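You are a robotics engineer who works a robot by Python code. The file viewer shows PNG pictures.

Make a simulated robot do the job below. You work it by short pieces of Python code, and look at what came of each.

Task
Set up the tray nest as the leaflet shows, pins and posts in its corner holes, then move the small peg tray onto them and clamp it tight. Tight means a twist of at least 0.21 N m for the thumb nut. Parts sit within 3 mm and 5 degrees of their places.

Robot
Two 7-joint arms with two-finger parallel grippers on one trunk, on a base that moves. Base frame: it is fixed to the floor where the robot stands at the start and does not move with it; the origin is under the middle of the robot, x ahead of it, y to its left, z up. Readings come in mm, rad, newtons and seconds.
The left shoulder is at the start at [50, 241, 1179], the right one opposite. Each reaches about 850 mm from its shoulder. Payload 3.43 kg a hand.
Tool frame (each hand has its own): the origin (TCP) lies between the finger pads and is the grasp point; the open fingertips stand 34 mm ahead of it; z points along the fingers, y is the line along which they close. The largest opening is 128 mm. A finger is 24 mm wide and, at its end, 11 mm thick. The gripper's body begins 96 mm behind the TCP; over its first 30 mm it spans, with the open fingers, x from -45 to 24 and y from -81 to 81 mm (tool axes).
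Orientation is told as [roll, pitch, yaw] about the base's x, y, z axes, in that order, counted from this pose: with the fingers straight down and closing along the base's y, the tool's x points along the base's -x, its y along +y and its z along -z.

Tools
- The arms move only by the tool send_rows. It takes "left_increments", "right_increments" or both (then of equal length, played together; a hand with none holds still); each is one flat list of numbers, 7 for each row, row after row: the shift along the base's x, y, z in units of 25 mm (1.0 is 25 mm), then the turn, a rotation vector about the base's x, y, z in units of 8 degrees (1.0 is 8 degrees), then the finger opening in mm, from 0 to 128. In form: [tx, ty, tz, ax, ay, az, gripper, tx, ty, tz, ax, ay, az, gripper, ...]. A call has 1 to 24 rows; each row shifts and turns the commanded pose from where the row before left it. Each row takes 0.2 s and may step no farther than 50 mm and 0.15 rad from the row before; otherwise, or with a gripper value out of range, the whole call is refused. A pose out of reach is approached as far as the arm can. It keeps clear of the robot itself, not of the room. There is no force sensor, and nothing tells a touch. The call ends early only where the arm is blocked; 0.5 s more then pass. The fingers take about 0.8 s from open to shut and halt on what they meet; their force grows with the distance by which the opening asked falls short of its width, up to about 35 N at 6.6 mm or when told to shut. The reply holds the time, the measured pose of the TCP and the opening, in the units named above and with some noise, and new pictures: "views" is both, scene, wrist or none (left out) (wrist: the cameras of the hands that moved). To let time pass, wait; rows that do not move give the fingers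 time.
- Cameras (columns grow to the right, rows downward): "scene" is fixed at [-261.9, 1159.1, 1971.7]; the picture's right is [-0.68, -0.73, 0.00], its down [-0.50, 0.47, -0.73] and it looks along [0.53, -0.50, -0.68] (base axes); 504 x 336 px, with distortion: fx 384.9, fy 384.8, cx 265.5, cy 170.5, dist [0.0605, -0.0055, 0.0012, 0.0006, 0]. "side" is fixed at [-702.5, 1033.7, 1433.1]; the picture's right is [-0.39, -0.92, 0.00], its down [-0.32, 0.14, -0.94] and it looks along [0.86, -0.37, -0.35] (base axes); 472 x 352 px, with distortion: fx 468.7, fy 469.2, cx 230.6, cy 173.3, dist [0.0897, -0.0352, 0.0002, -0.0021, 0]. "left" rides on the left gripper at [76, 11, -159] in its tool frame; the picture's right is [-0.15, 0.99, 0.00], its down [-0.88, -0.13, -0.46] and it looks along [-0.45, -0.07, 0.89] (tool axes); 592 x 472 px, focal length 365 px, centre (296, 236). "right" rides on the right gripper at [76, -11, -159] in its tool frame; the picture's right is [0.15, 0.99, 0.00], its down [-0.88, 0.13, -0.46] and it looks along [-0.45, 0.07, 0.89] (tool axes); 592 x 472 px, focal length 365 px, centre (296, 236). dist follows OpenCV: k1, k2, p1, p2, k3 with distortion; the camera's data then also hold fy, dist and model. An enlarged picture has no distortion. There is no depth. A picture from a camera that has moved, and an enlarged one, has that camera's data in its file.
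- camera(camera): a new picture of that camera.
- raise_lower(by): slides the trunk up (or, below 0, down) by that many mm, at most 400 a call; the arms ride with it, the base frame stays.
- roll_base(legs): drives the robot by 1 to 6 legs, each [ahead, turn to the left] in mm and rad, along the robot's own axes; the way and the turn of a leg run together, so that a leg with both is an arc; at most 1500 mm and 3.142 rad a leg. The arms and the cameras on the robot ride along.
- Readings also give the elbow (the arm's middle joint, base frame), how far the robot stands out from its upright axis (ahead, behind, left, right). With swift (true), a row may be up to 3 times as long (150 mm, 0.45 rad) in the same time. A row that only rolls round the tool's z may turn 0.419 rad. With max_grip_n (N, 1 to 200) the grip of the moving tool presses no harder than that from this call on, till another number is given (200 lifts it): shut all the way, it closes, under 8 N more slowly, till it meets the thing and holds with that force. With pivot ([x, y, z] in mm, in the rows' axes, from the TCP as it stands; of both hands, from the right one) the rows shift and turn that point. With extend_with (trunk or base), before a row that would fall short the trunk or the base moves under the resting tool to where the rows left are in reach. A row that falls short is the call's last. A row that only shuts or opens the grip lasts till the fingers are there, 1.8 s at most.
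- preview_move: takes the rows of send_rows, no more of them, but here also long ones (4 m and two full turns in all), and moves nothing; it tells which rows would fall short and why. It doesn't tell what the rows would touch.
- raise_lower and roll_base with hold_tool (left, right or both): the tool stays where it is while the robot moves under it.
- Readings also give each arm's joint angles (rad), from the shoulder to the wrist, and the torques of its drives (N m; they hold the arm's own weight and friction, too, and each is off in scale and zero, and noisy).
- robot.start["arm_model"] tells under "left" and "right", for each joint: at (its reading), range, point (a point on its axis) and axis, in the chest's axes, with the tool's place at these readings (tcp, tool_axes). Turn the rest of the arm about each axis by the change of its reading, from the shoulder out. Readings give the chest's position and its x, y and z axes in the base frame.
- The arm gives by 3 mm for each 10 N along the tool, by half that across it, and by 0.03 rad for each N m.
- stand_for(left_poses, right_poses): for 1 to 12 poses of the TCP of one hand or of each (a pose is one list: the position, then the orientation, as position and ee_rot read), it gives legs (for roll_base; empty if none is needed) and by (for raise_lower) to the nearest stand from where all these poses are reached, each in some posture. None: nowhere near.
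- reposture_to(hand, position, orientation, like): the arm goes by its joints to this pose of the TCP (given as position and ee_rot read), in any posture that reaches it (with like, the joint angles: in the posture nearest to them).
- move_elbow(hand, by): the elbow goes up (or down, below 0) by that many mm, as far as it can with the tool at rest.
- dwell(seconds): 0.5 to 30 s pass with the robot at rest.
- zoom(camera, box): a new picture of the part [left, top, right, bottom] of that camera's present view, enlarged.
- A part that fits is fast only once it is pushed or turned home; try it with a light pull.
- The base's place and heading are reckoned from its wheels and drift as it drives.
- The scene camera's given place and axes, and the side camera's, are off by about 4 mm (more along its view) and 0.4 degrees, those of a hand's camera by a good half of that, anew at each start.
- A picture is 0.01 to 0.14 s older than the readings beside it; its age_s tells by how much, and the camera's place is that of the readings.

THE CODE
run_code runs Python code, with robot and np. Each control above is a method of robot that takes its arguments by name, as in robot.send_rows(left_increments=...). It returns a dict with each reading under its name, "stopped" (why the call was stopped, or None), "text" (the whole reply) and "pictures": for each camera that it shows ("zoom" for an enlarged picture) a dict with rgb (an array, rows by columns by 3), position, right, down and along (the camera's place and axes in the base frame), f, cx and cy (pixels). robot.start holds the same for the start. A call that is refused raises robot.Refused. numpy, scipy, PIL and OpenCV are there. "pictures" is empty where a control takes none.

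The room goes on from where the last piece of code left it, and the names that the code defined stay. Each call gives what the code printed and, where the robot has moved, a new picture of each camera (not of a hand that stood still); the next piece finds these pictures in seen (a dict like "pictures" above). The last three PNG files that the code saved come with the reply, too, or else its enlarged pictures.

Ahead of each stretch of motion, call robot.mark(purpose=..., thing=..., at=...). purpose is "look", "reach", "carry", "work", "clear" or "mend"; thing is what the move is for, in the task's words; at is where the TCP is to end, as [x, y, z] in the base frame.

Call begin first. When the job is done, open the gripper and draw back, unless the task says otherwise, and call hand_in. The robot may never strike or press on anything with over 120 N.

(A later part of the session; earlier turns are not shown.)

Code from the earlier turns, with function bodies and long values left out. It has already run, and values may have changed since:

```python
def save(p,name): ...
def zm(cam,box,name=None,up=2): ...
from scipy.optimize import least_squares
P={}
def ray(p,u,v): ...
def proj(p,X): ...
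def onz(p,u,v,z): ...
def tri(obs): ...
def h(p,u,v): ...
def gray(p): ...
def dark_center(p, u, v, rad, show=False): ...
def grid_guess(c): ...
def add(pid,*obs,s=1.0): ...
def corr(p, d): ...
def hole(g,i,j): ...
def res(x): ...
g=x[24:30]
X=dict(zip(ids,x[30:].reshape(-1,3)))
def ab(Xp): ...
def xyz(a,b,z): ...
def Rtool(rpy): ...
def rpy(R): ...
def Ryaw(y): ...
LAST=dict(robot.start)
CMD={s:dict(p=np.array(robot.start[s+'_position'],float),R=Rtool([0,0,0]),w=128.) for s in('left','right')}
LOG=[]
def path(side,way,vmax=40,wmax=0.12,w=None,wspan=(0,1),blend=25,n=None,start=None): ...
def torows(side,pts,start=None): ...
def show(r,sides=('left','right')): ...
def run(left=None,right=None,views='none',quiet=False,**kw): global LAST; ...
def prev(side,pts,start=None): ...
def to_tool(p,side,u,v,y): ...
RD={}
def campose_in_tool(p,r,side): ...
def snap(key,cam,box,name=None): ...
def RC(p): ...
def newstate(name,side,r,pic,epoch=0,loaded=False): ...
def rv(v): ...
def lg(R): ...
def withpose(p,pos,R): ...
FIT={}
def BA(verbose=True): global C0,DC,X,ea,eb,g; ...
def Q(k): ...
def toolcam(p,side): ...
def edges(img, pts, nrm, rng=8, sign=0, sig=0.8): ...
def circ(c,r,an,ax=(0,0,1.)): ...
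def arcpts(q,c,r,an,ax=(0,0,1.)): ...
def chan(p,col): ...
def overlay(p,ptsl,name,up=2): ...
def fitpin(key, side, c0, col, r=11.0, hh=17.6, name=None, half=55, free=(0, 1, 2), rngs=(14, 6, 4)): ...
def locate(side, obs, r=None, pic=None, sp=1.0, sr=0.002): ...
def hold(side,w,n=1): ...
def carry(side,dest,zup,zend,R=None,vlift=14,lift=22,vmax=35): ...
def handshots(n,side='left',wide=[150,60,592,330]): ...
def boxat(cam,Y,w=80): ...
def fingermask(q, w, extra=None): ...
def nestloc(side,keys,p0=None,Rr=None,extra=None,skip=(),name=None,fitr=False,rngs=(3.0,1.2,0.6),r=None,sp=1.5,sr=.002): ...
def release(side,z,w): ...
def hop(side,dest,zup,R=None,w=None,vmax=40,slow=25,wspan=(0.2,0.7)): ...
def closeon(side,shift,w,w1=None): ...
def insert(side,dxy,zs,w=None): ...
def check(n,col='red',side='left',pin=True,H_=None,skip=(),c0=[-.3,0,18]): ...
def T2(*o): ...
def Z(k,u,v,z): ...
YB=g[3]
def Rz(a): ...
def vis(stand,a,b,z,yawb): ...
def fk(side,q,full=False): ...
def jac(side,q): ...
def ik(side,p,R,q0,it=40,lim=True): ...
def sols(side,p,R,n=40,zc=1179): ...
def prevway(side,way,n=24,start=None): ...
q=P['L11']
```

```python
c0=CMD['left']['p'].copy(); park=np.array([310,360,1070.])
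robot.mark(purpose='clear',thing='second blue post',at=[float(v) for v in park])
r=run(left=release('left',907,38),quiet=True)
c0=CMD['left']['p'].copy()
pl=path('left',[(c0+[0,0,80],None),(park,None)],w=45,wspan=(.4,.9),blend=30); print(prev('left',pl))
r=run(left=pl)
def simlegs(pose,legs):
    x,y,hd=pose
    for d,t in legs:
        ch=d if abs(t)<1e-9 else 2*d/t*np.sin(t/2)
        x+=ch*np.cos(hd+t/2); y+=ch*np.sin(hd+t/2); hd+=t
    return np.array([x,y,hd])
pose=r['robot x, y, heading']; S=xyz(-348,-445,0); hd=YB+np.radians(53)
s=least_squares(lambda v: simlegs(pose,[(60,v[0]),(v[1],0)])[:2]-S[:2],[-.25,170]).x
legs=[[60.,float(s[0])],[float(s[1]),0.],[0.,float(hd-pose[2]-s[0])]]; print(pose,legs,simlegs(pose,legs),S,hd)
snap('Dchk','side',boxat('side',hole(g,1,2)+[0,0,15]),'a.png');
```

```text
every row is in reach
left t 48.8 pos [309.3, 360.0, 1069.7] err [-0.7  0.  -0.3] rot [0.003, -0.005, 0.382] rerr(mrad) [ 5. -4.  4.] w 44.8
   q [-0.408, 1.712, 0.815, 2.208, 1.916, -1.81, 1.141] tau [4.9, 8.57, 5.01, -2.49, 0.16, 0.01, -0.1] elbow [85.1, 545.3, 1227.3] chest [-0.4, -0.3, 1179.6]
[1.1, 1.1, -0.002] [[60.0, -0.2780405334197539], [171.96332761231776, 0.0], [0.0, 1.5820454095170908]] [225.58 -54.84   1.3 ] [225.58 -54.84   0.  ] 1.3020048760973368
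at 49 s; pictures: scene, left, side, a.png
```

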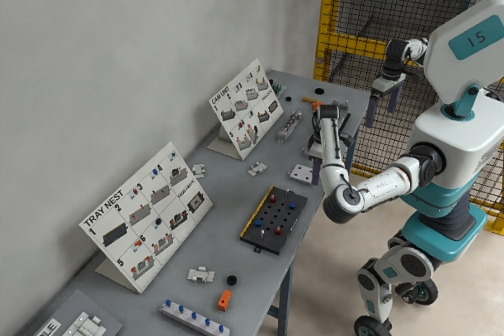

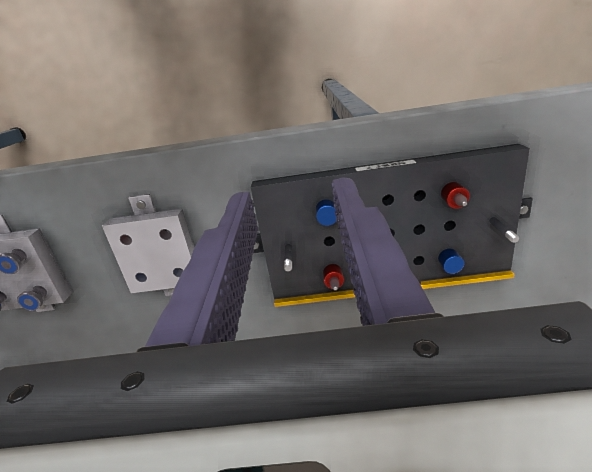

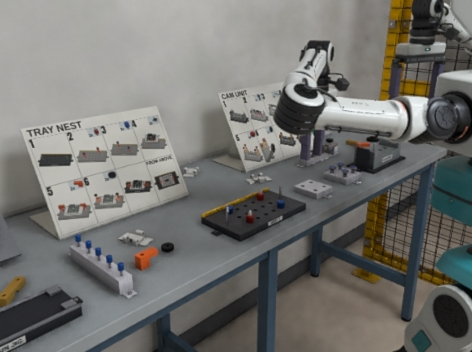

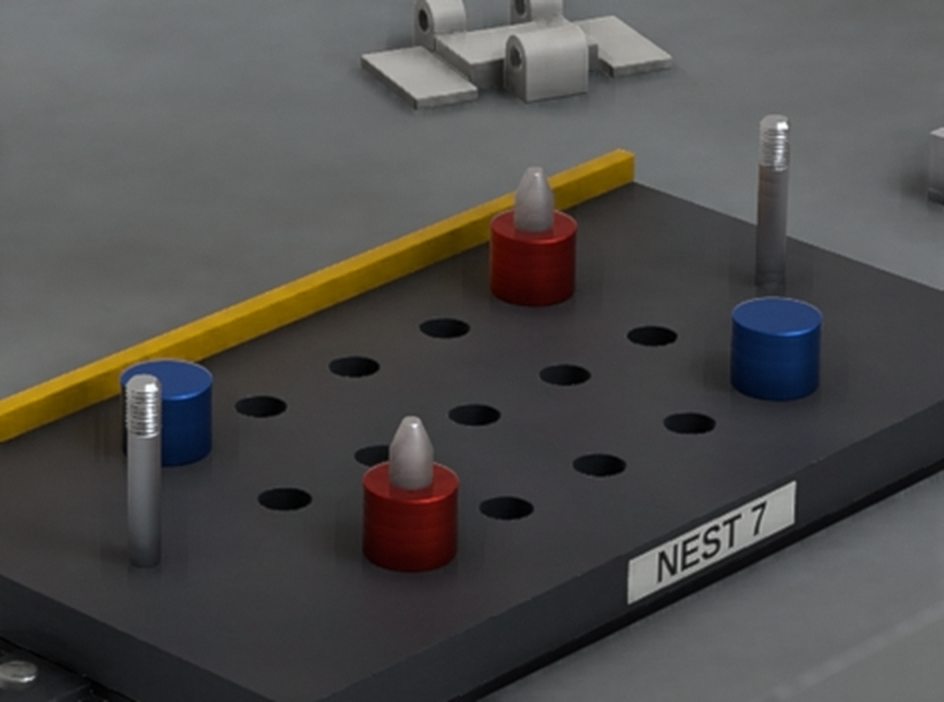

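```python
TR=xyz(388,-800,933)
robot.mark(purpose='reach',thing='small peg tray',at=[float(v) for v in TR])
def drive(legs):
    global LAST
    old=np.array(LAST['robot x, y, heading']); r=robot.roll_base(legs=legs); LAST=r; LOG.append(r); new=np.array(r['robot x, y, heading'])
    Rd=Rz(new[2]-old[2])
    for s in CMD:
        CMD[s]['p']=Rd@(CMD[s]['p']-[old[0],old[1],0])+[new[0],new[1],0]; CMD[s]['R']=Rd@CMD[s]['R']
    print(r['text']); show(r); return r
r=drive(legs)
print(ab(list(r['robot x, y, heading'][:2])+[0]),np.degrees(r['robot x, y, heading'][2]-YB))
```

```text
t: 55.1
left_position: [-46.1, 334.0, 1067.7]
left_ee_rot: [0.003, -0.002, 1.694]
left_width: 44.8
left_joint angles: [-0.41, 1.716, 0.813, 2.204, 1.918, -1.806, 1.138]
left_joint torques: [4.97, 9.28, 5.19, -2.6, 0.06, -0.01, -0.04]
left_elbow: [-281.0, 162.2, 1227.5]
right_position: [262.2, 246.4, 1171.6]
right_ee_rot: [0.0, -0.001, 1.316]
right_width: 127.9
right_joint angles: [1.927, 0.04, -1.166, 1.656, -1.154, 1.929, -1.375]
right_joint torques: [11.07, 1.34, 5.38, -1.43, 0.05, -0.14, -0.11]
right_elbow: [538.7, 211.5, 1293.9]
trunk travel left (down, up): [-351.0, 50.0]
robot x, y, heading: [227.7, -58.5, 1.317]
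stands out: [401.0, 280.0, 612.0, 301.0]
chest position: [225.5, -56.5, 1180.0]
chest axes: [[0.2522, 0.9677, -0.0002], [-0.9677, 0.2522, 0.0003], [0.0003, 0.0001, 1.0]]
left t 55.1 pos [-46.1, 334.0, 1067.7] err [-3.18  3.92 -2.3 ] rot [0.003, -0.002, 1.694] rerr(mrad) [ 2.  3. -3.] w 44.8
   q [-0.41, 1.716, 0.813, 2.204, 1.918, -1.806, 1.138] tau [4.97, 9.28, 5.19, -2.6, 0.06, -0.01, -0.04] elbow [-281.0, 162.2, 1227.5] chest [225.5, -56.5, 1180.0]
right t 55.1 pos [262.2, 246.4, 1171.6] err [-1.92  3.57 -1.2 ] rot [0.0, -0.001, 1.316] rerr(mrad) [ 1. -0. -3.] w 127.9
   q [1.927, 0.04, -1.166, 1.656, -1.154, 1.929, -1.375] tau [11.07, 1.34, 5.38, -1.43, 0.05, -0.14, -0.11] elbow [538.7, 211.5, 1293.9] chest [225.5, -56.5, 1180.0]
[-347.4 -449.2    0. ] 53.85915731289833
at 55 s; pictures: scene, right, left, side
```

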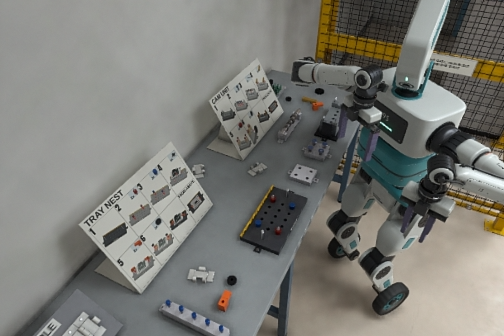

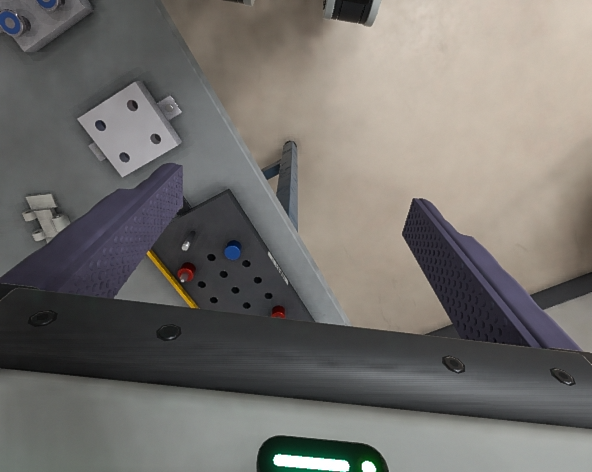

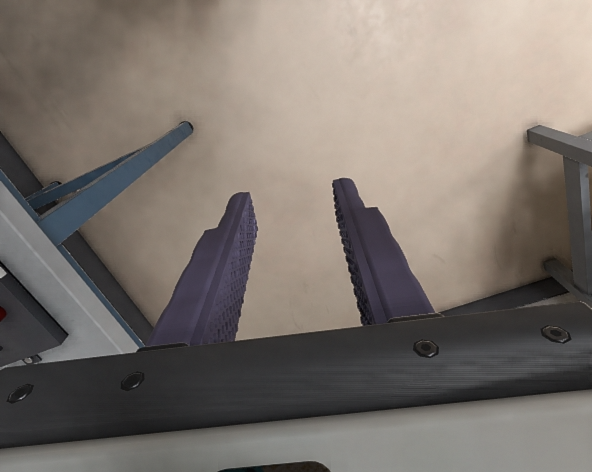

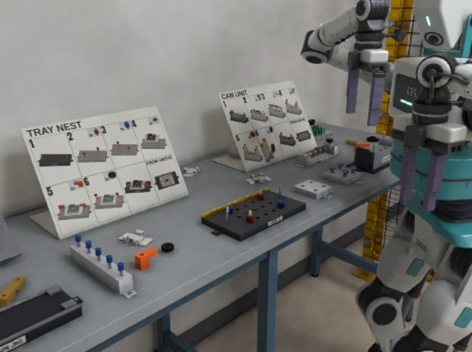

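```python
CMD['right']['p']+= [-2.2,3.6,0]; CMD['left']['p']+=[-2.4,3.7,0]
CMD['right']['R']=Ryaw(1.315); CMD['left']['R']=Ryaw(YB+1.315)
P['R30']=seen['right']
snap('R30n','right',[140,180,320,325],'a.png'); snap('R30h','right',[0,0,230,185],'b.png'); snap('R30f','right',[140,140,440,380],'c.png')
snap('D30','side',[320,55,410,122],None);
```

```text
at 55 s; pictures: a.png, b.png, c.png
```

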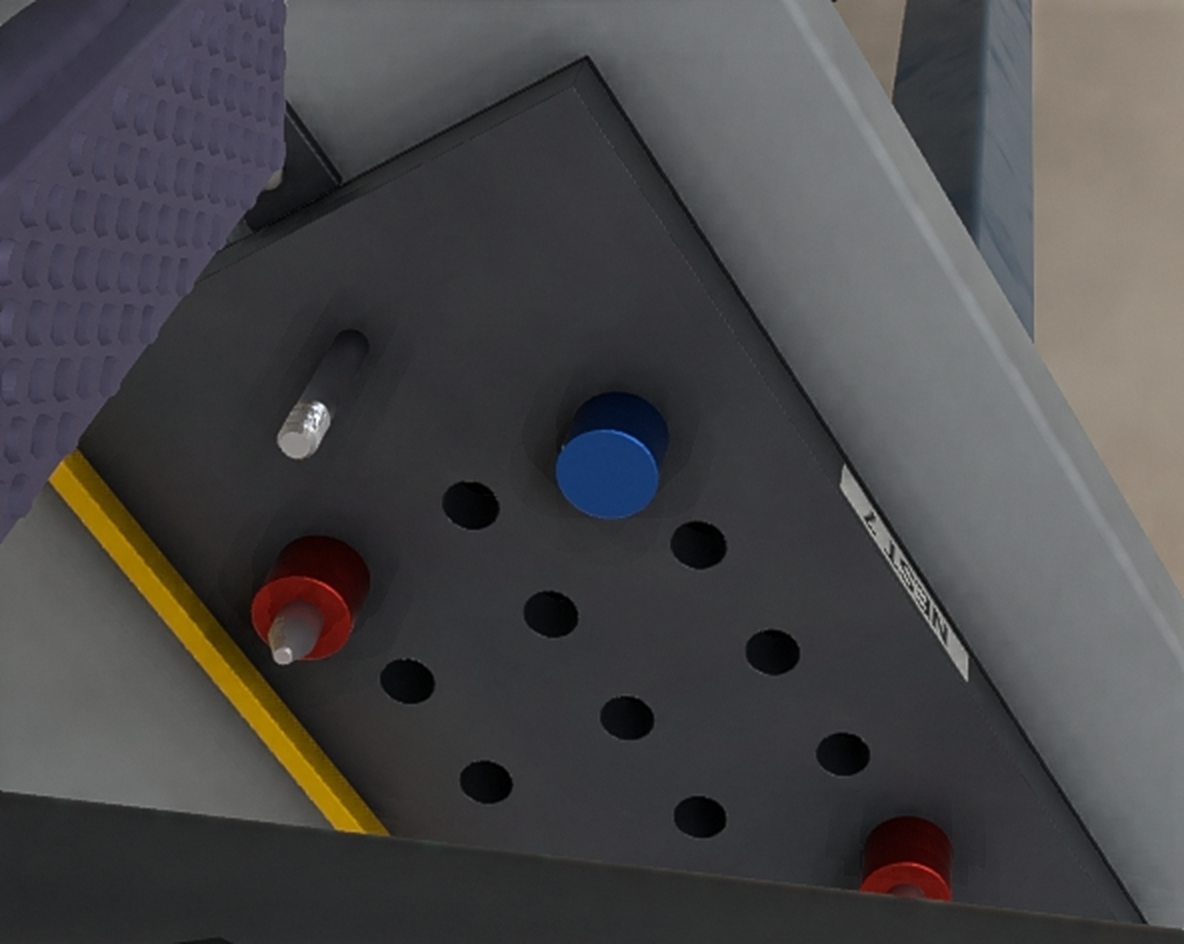

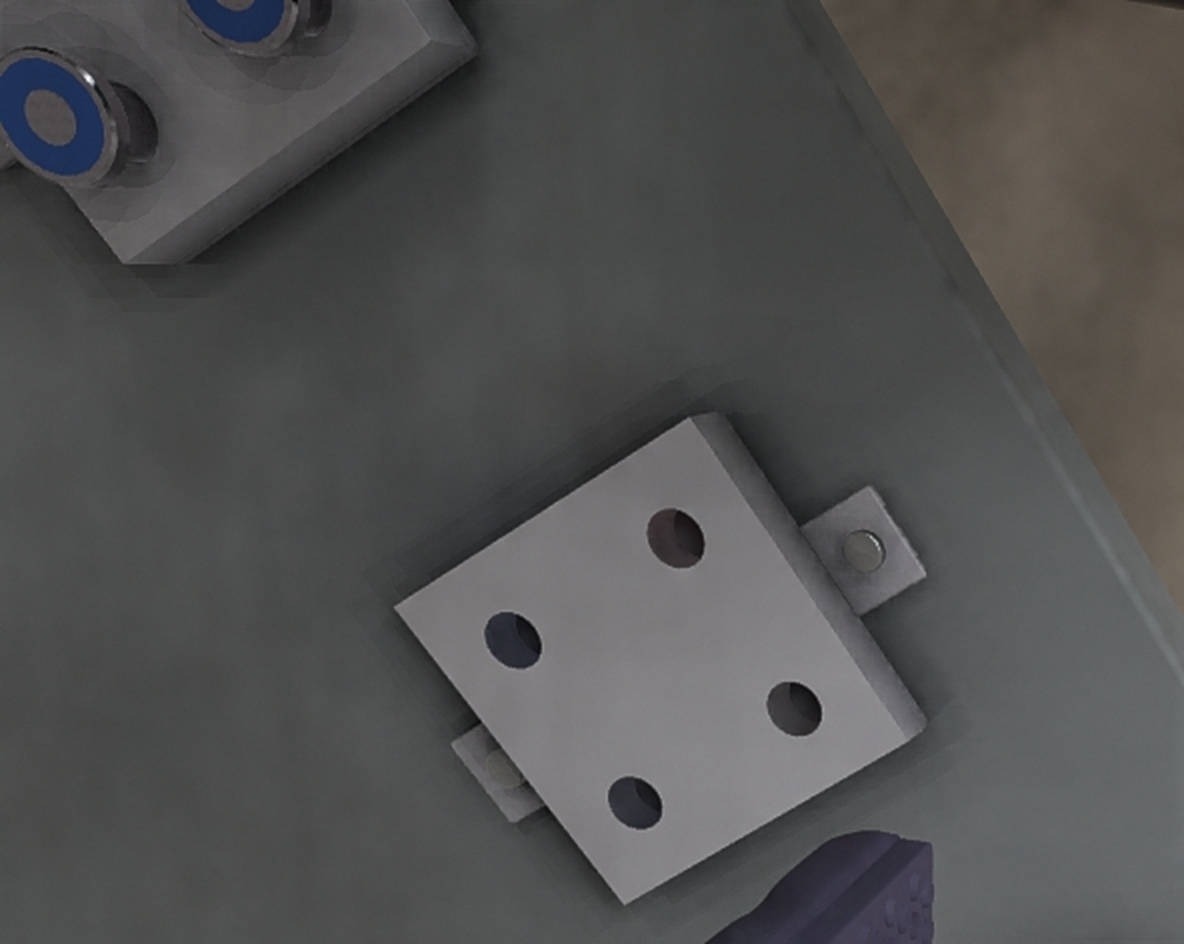

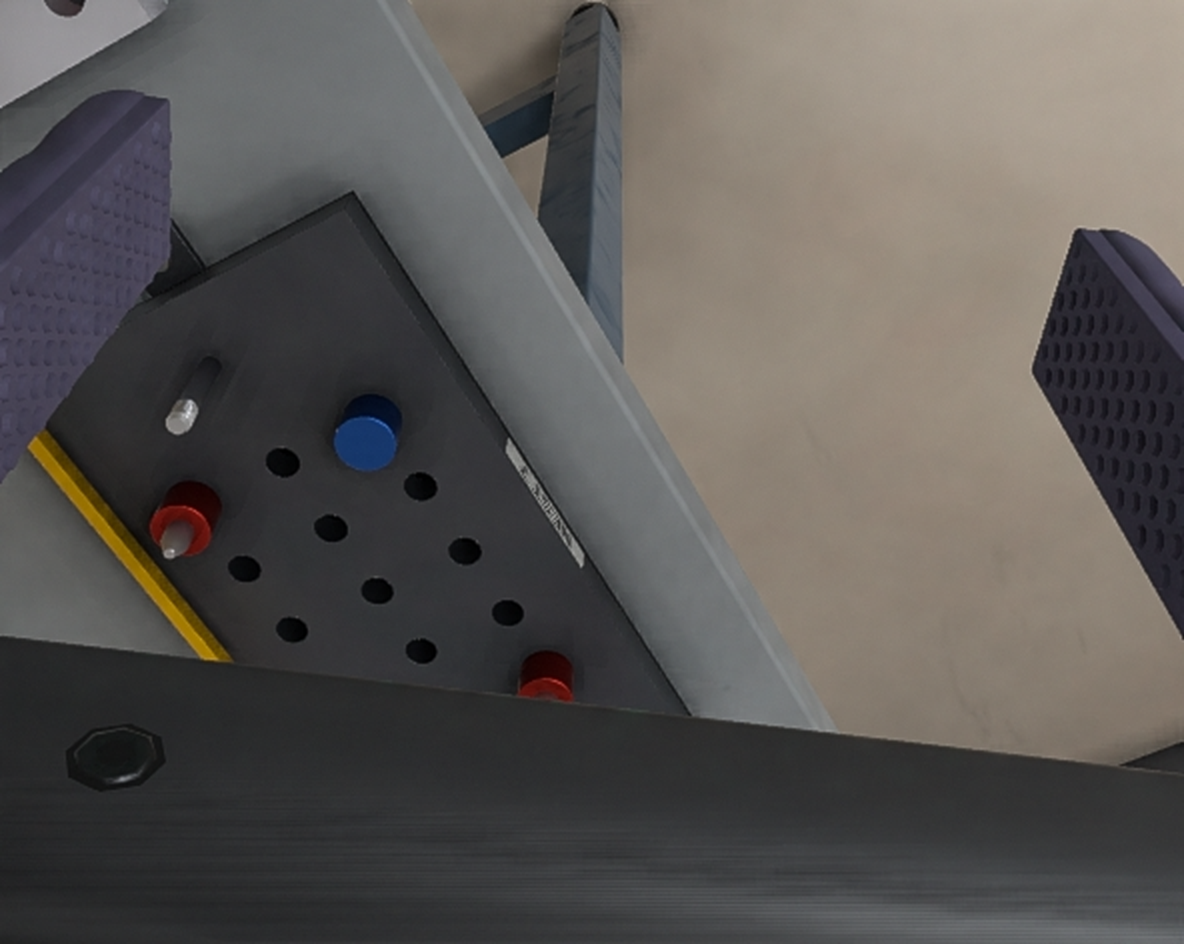

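```python
obs=[]
for ij,(u,v) in {(1,0):(470,505),(0,1):(698,544),(1,1):(550,613),(2,1):(407,681),(0,2):(772,652),(1,2):(627,717),(2,2):(486,781),(0,3):(843,753),(1,3):(700,816)}.items():
    u2,v2,_,_=dark_center(P['R30n'],u/2,v/2,22); obs.append(('R30n',hole(g,*ij),u2,v2))
for k,Y,u,v in[('R30n',X['studR'],296,443),('R30n',X['cNR'],573,90),('R30n',X['bNR'],587,57),('R30h',X['hoNR'],692,417),('R30h',X['hoNL'],909,738),('R30h',X['hoFL'],625,904),('R30h',X['tapC'],50,117)]: obs.append((k,Y,u/2,v/2))
for nm,u,v in(('redR',676,538),('redL',794,709),('blueR',513,640),('blueL',635,802)): obs.append(('R30h',np.r_[X[nm][:2],869.8],u/2,v/2))
p,R,e=locate('right',obs,sp=20,sr=.05)
print(p,p-np.array(LAST['right_position']),lg(R@Rtool(LAST['right_ee_rot']).T)*1000,'in tool',R.T@lg(R@Rtool(LAST['right_ee_rot']).T)*1000,e)
def tipfit(side,T,free_rot=False):
    t,Rm=FIT['M'][side]; fg=FIT['fg']
    def f(d): return np.concatenate([proj(withpose(P[k],t+d[:3],Rm),np.array([sx*fg[0],sy*(w/2+fg[1]),fg[2]]))-[u/2,v/2] for k,w,sx,sy,u,v in T])
    s=least_squares(f,np.zeros(3)); return s.x,s.fun
TR_=[('R30f',127.9,1,-1,168,100),('R30f',127.9,1,1,1079,229),('R30f',127.9,-1,1,1032,371),('R30n',127.9,-1,-1,285,165),('R30h',127.9,1,-1,932,844)]
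print(tipfit('right',TR_))
```

```text
[ 263.35  245.88 1171.42] [ 1.15 -0.52 -0.18] [-1.18 -0.64 -0.04] in tool [0.92 0.98 0.04] 0.49458810040069
(array([-0.09, -0.05,  0.2 ]), array([ 1.03,  0.64, -0.45,  0.07,  0.83,  0.15, -1.05, -1.26,  0.23,  0.88]))
at 55 s; pictures: none, as the robot has not moved
```

```python
OFF=np.array([-1.,0.5,0])   # add to world points to get commands
def Rb(deg): return Ryaw(YB+np.radians(deg))
def W(a,b,z): return xyz(a,b,z)+OFF
print(ab(CMD['right']['p']))
pl=path('right',[(W(40,-330,1075),Rb(5)),(W(190,-560,1055),Rb(-50)),(W(280,-795,1035),Rb(-90)),(W(388,-802,990),None)],vmax=44,wmax=.135,blend=70,w=50,wspan=(.3,.8))
print(len(pl),prev('right',pl)); print(np.array([np.r_[ab(q[0]),np.degrees(rpy(q[1])[2]-YB)] for q in pl])[::2])
```

```text
[-203.3 -178.3 1172.8]
24 every row is in reach
[[-192.6  -184.9  1168.5    51.6 ]
 [-128.5  -224.8  1142.6    38.71]
 [ -57.3  -269.1  1113.9    24.39]
 [  12.3  -314.7  1086.6    10.08]
 [  66.5  -371.4  1071.5    -5.06]
 [ 109.2  -436.5  1065.7   -20.66]
 [ 151.7  -501.7  1060.    -36.25]
 [ 191.4  -571.4  1054.    -51.66]
 [ 224.6  -651.5  1047.1   -65.71]
 [ 256.3  -733.9  1040.1   -79.76]
 [ 305.7  -789.1  1023.5   -90.  ]
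 [ 375.   -800.4   995.1   -90.  ]]
at 55 s; pictures: scene, side
```

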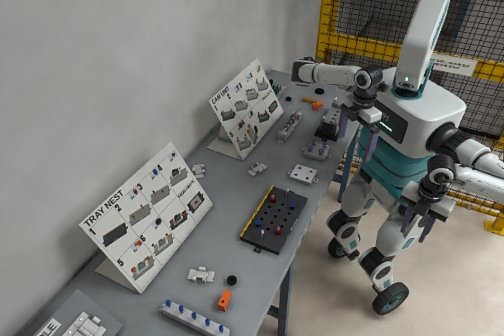

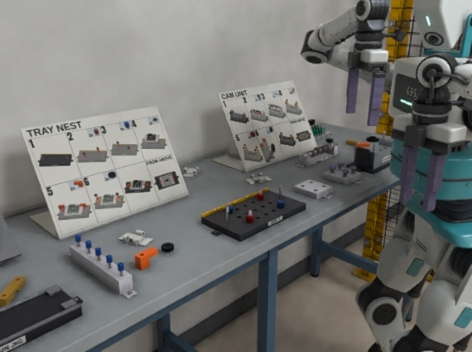

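```python
robot.mark(purpose='reach',thing='small peg tray',at=[float(v) for v in W(388,-802,935)])
r=run(right=pl,views='wrist')
P['R31']=r['pictures']['right']
snap('R31n','right',[150,60,460,310],'a.png'); snap('S31','scene',[235,20,361,104],'b.png'); snap('D31','side',[270,60,390,150],'c.png');
```

```text
right t 60.6 pos [1040.6, -115.7, 987.9] err [ 0.29 -0.36 -2.1 ] rot [0.002, 0.0, -1.199] rerr(mrad) [ 1. -2. -5.] w 50.2
   q [1.223, 1.829, -1.23, 0.843, -1.508, 1.63, -1.597] tau [1.64, 4.65, 4.81, 0.0, 0.08, 0.06, -0.09] elbow [750.8, -196.0, 1203.6] chest [224.9, -54.9, 1177.8]
at 61 s; pictures: scene, right, side, a.png, b.png, c.png
```

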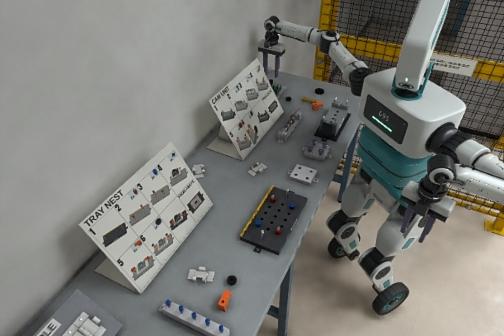

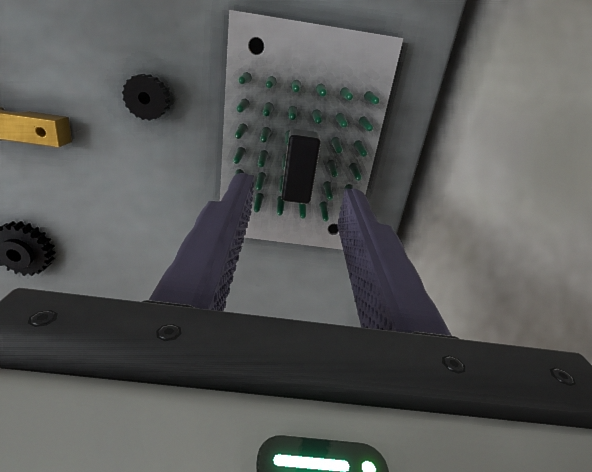

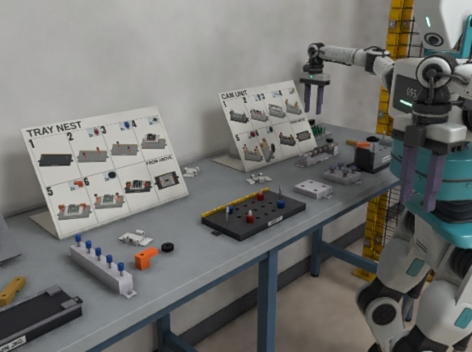

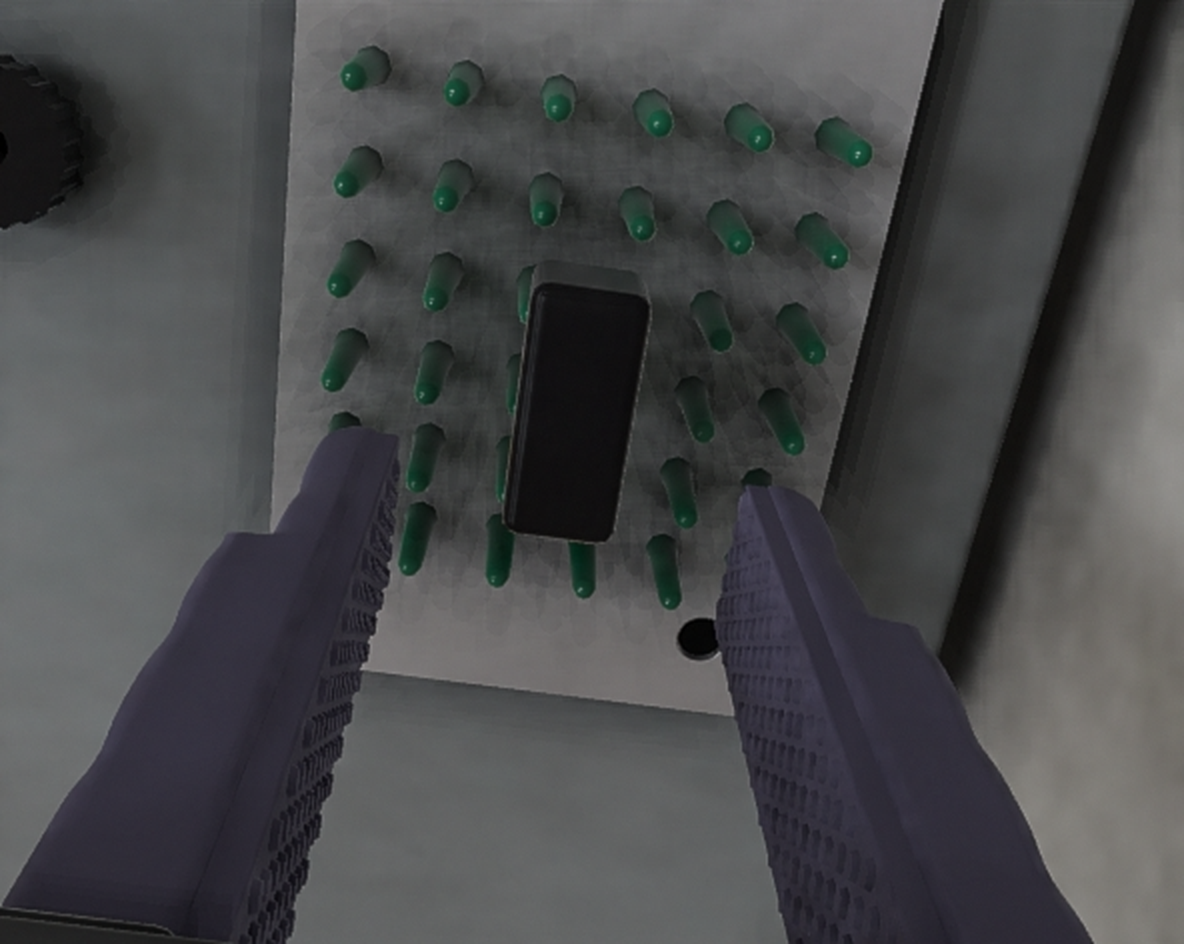

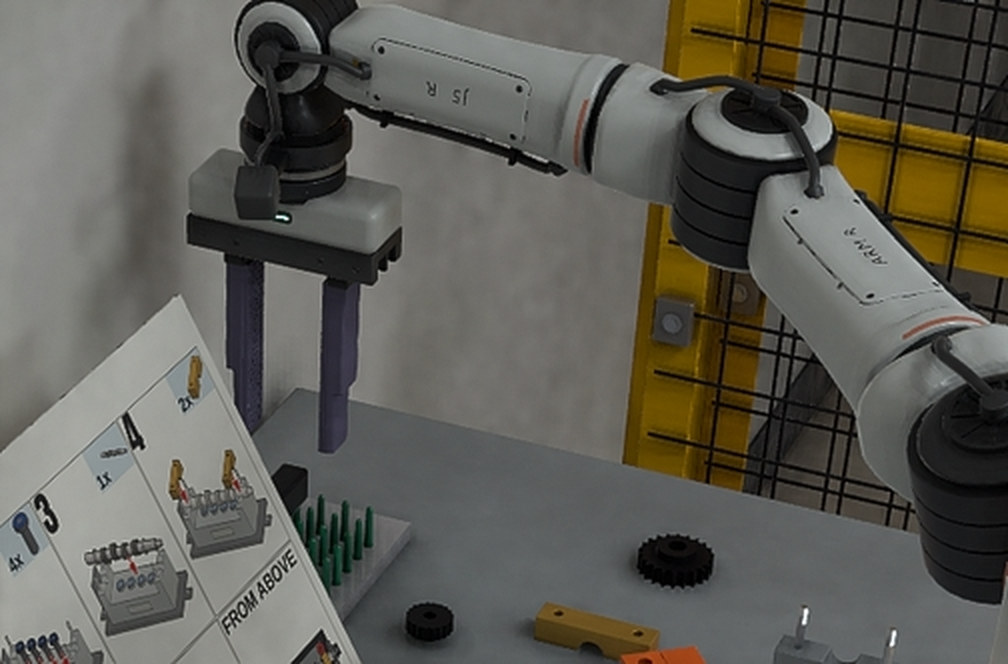

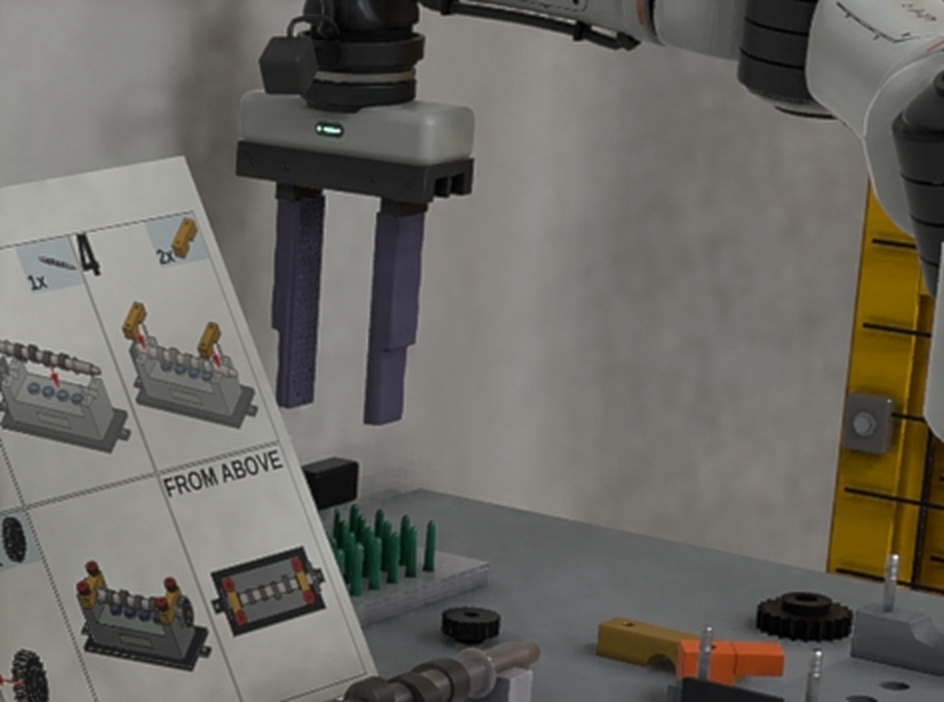

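```python
snap('R31a','right',[205,0,415,130],'a.png'); snap('R31b','right',[225,125,385,255],'b.png'); snap('R31c','right',[90,50,210,145],'c.png')
def handcam(k,side,p=None,R=None,r=None):
    r=r or RD[k][0]; t,Rm=FIT['M'][side]
    p=np.array(r[side+'_position'])-OFF if p is None else p; R=Rtool(r[side+'_ee_rot']) if R is None else R
    return withpose(P[k],p+R@t,R@Rm)
```

```text
at 61 s; pictures: a.png, b.png, c.png
```

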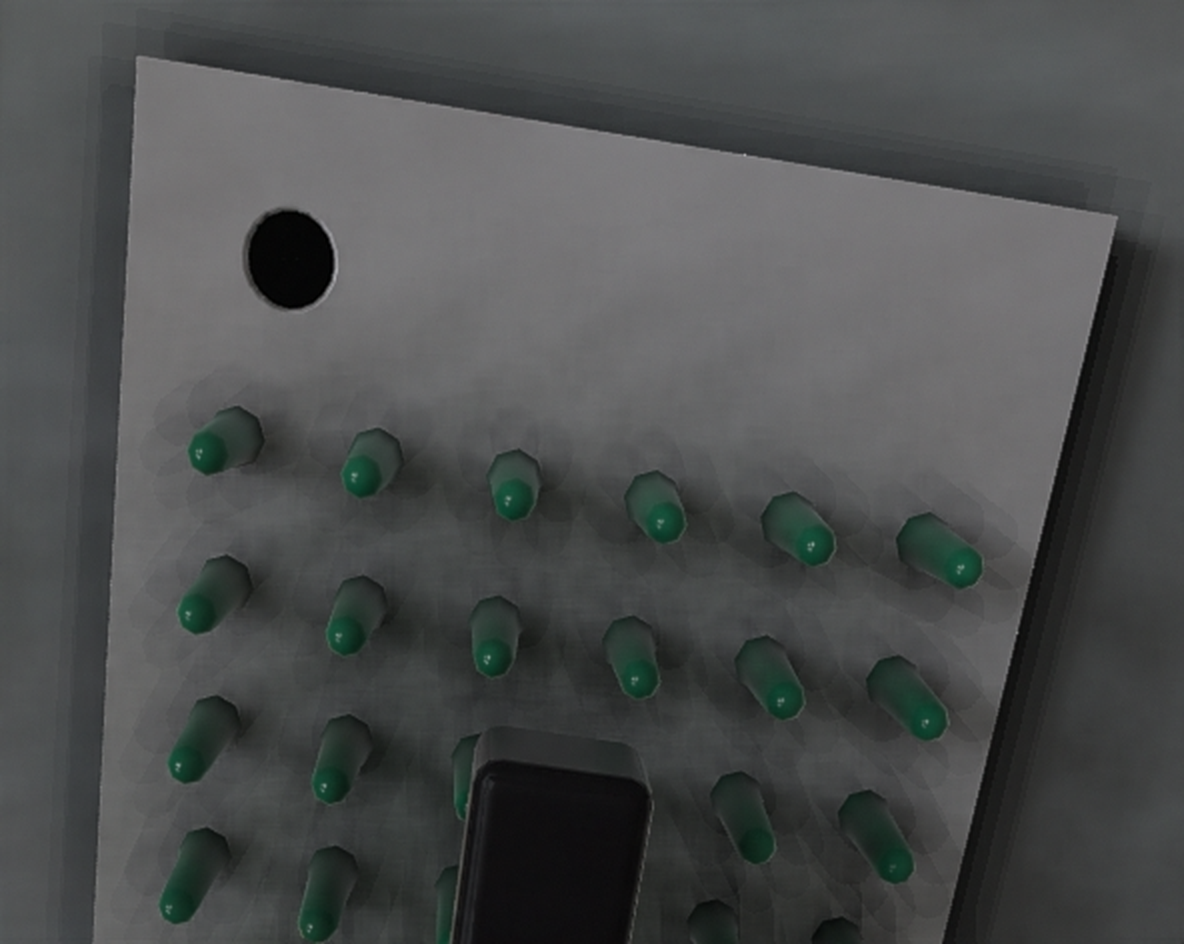

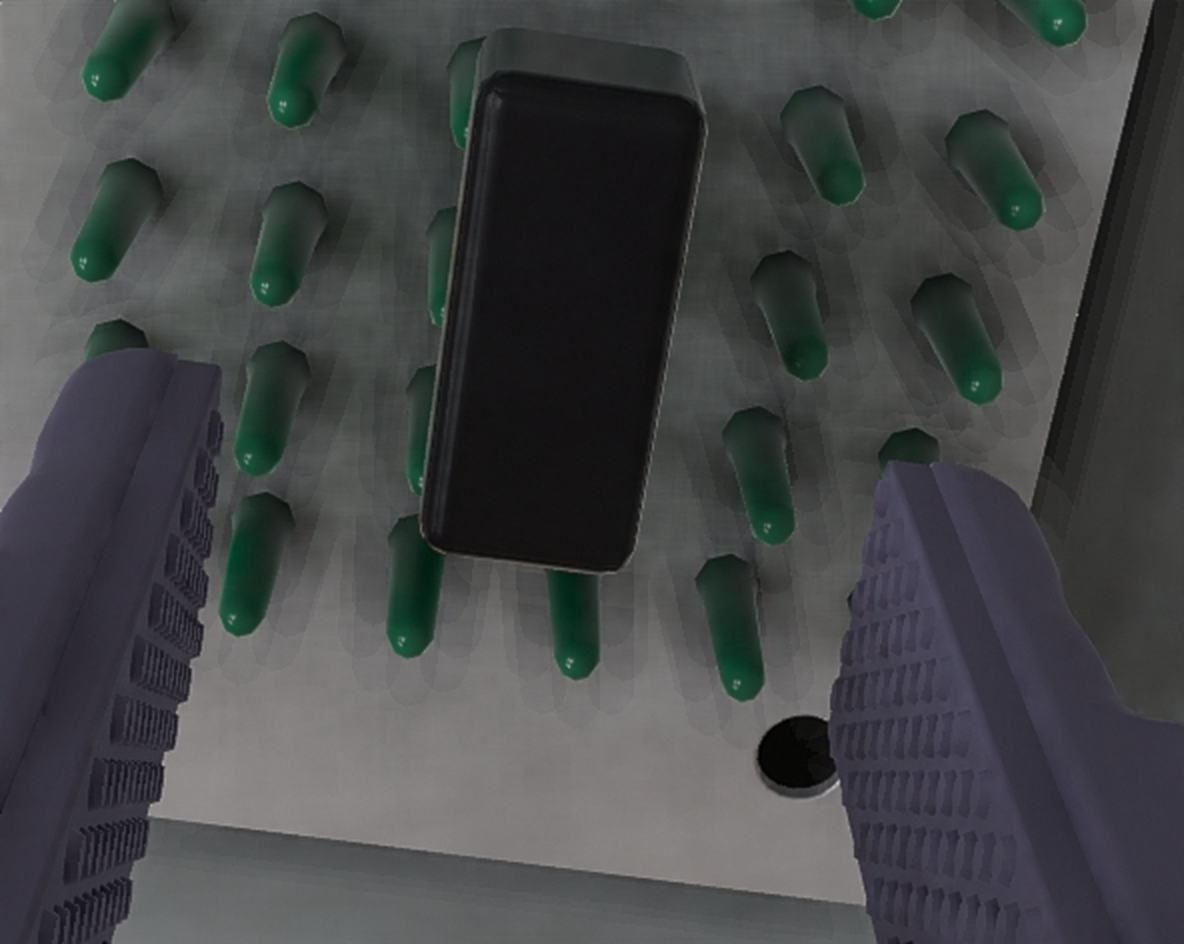

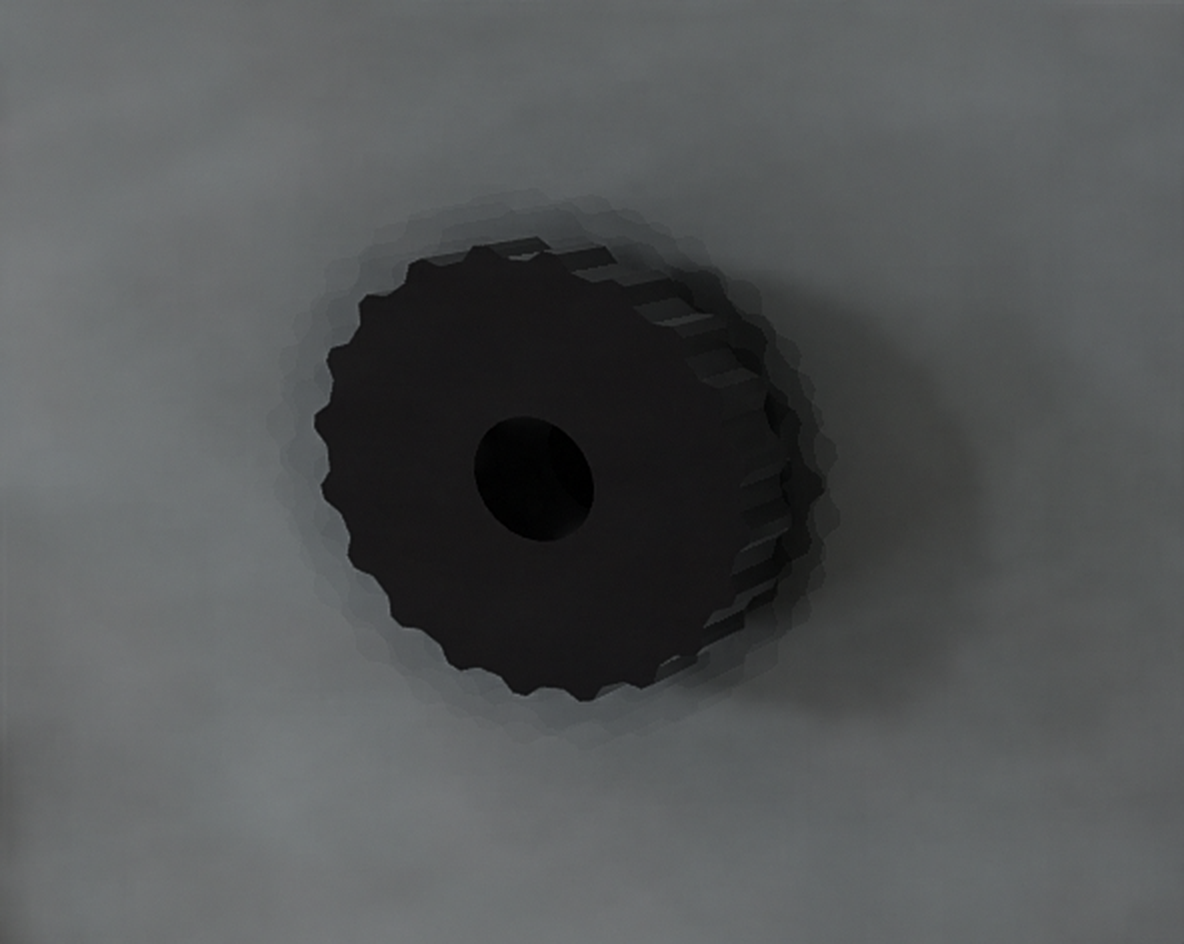

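```python
def HZ(k,u,v,z,side='right',**kw): return ab(onz(handcam(k,side,**kw),u/2,v/2,z))
for z in(862,863):
    h1=HZ('R31a',290.5,259,z); h2=HZ('R31b',800,757,z); print(z,'holes',h1,h2,h2-h1,np.linalg.norm(h2-h1),np.hypot(80,132))
    print('corners',HZ('R31a',137,55,z),HZ('R31a',1118,215,z),'far edge',HZ('R31b',150,817,z),HZ('R31b',862,904,z),'side',HZ('R31a',94,940,z),HZ('R31a',945,940,z))
for z in(922,924,926):
    print(z,'handle',[HZ('R31b',u,v,z) for u,v in((470,130),(424,520),(705,150),(637,540),(590,80),(530,563))])
print('pegs',HZ('R31a',207,454,891),HZ('R31a',963,569,891),HZ('R31b',238,617,891),HZ('R31b',742,683,891))
print('peg bases',HZ('R31a',236,436,862.5),HZ('R31a',927,542,862.5))
print('nut',HZ('R31c',534,479,864.5),HZ('R31c',315,422,864.5),HZ('R31c',585,701,864.5),HZ('R31c',480,246,864.5),'bore',HZ('R31c',474,470,864.5),HZ('R31c',594,487,864.5))
print('handle bottom',T2(('St2',139,91),('Dt',241,134)), ab(tri([h(handcam('R31b','right'),428,545),h(Q('Dt'),241,134),h(Q('St2'),139,91)])[0]))
q=Q('Dt'); 
for z in(900,904,908,912,924): print(z,proj(q,xyz(380,-819,z))*2)
print('wall',HZ('R31n',1135,0,850),HZ('R31n',940,660,850))
```

```text
862 holes [ 349.2 -727.8  862. ] [ 428.7 -859.9  862. ] [  79.5 -132.1    0. ] 154.17736539453514 154.3502510525979
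corners [ 329.2 -708.9  862. ] [ 449.  -708.9  862. ] far edge [ 351.9 -878.9  862. ] [ 440.1 -878.7  862. ] side [ 329.3 -817.5  862. ] [ 449.3 -800.5  862. ]
863 holes [ 349.3 -727.8  863. ] [ 428.5 -859.4  863. ] [  79.2 -131.6    0. ] 153.5942707264825 154.3502510525979
corners [ 329.3 -709.   863. ] [ 448.7 -709.   863. ] far edge [ 352.  -878.4  863. ] [ 439.8 -878.2  863. ] side [ 329.4 -817.2  863. ] [ 449.  -800.3  863. ]
922 handle [array([ 379.1, -777.5,  922. ]), array([ 379.5, -813. ,  922. ]), array([ 399.1, -776.4,  922. ]), array([ 399. , -812.2,  922. ]), array([ 388.5, -772. ,  922. ]), array([ 389.6, -815.8,  922. ])]
924 handle [array([ 379. , -777.1,  924. ]), array([ 379.5, -812.3,  924. ]), array([ 398.9, -776. ,  924. ]), array([ 398.8, -811.5,  924. ]), array([ 388.4, -771.6,  924. ]), array([ 389.5, -815. ,  924. ])]
926 handle [array([ 379. , -776.6,  926. ]), array([ 379.4, -811.5,  926. ]), array([ 398.7, -775.5,  926. ]), array([ 398.6, -810.7,  926. ]), array([ 388.3, -771.2,  926. ]), array([ 389.4, -814.2,  926. ])]
pegs [ 344.2 -748.8  891. ] [ 433.5 -748.9  891. ] [ 361.8 -838.5  891. ] [ 415.7 -838.6  891. ]
peg bases [ 344.1 -748.7  862.5] [ 434.4 -748.8  862.5]
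nut [ 271.  -773.1  864.5] [ 255.2 -771.3  864.5] [ 274.1 -788.7  864.5] [ 267.9 -757.5  864.5] bore [ 266.6 -773.1  864.5] [ 275.4 -773.   864.5]
handle bottom (array([ 381.1, -818.9,  924.1]), [0.2, 0.2]) [ 379.4 -814.9  925.5]
900 [240.03 195.11]
904 [240.67 185.03]
908 [241.31 174.93]
912 [241.95 164.82]
924 [243.87 134.41]
wall [ 489.  -717.3  850. ] [ 489.6 -862.9  850. ]
at 61 s; pictures: none, as the robot has not moved
```

```python
cur=np.array(LAST['right_position'])-OFF; print(ab(cur))
d=xyz(389.1,-796,931.5)-cur; c=CMD['right']['p']+d+[0,0,-.8]
Rg=Rz(0.003)@CMD['right']['R']
robot.mark(purpose='reach',thing='handle of the small peg tray',at=[float(v) for v in c])
r=run(right=path('right',[(c+[0,0,35],Rg),(c,None)],vmax=20,blend=10,w=40),views='wrist')
P['R32']=r['pictures']['right']
snap('R32a','right',[170,0,450,222],'a.png'); snap('R32b','right',[215,140,385,310],'b.png'); snap('D32','side',[285,85,364,144],'c.png');
```

```text
[ 388.1 -802.4  987.9]
right t 62.1 pos [1036.9, -108.3, 931.3] err [-1.94  0.69 -1.5 ] rot [-0.001, -0.001, -1.19] rerr(mrad) [-1.  1.  1.] w 39.8
   q [1.23, 1.824, -1.464, 0.885, -1.363, 1.454, -1.581] tau [1.11, 5.53, 4.4, -0.67, 0.11, -0.16, -0.01] elbow [752.3, -198.8, 1197.5] chest [224.9, -55.0, 1177.8]
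at 62 s; pictures: scene, right, side, a.png, b.png, c.png
```

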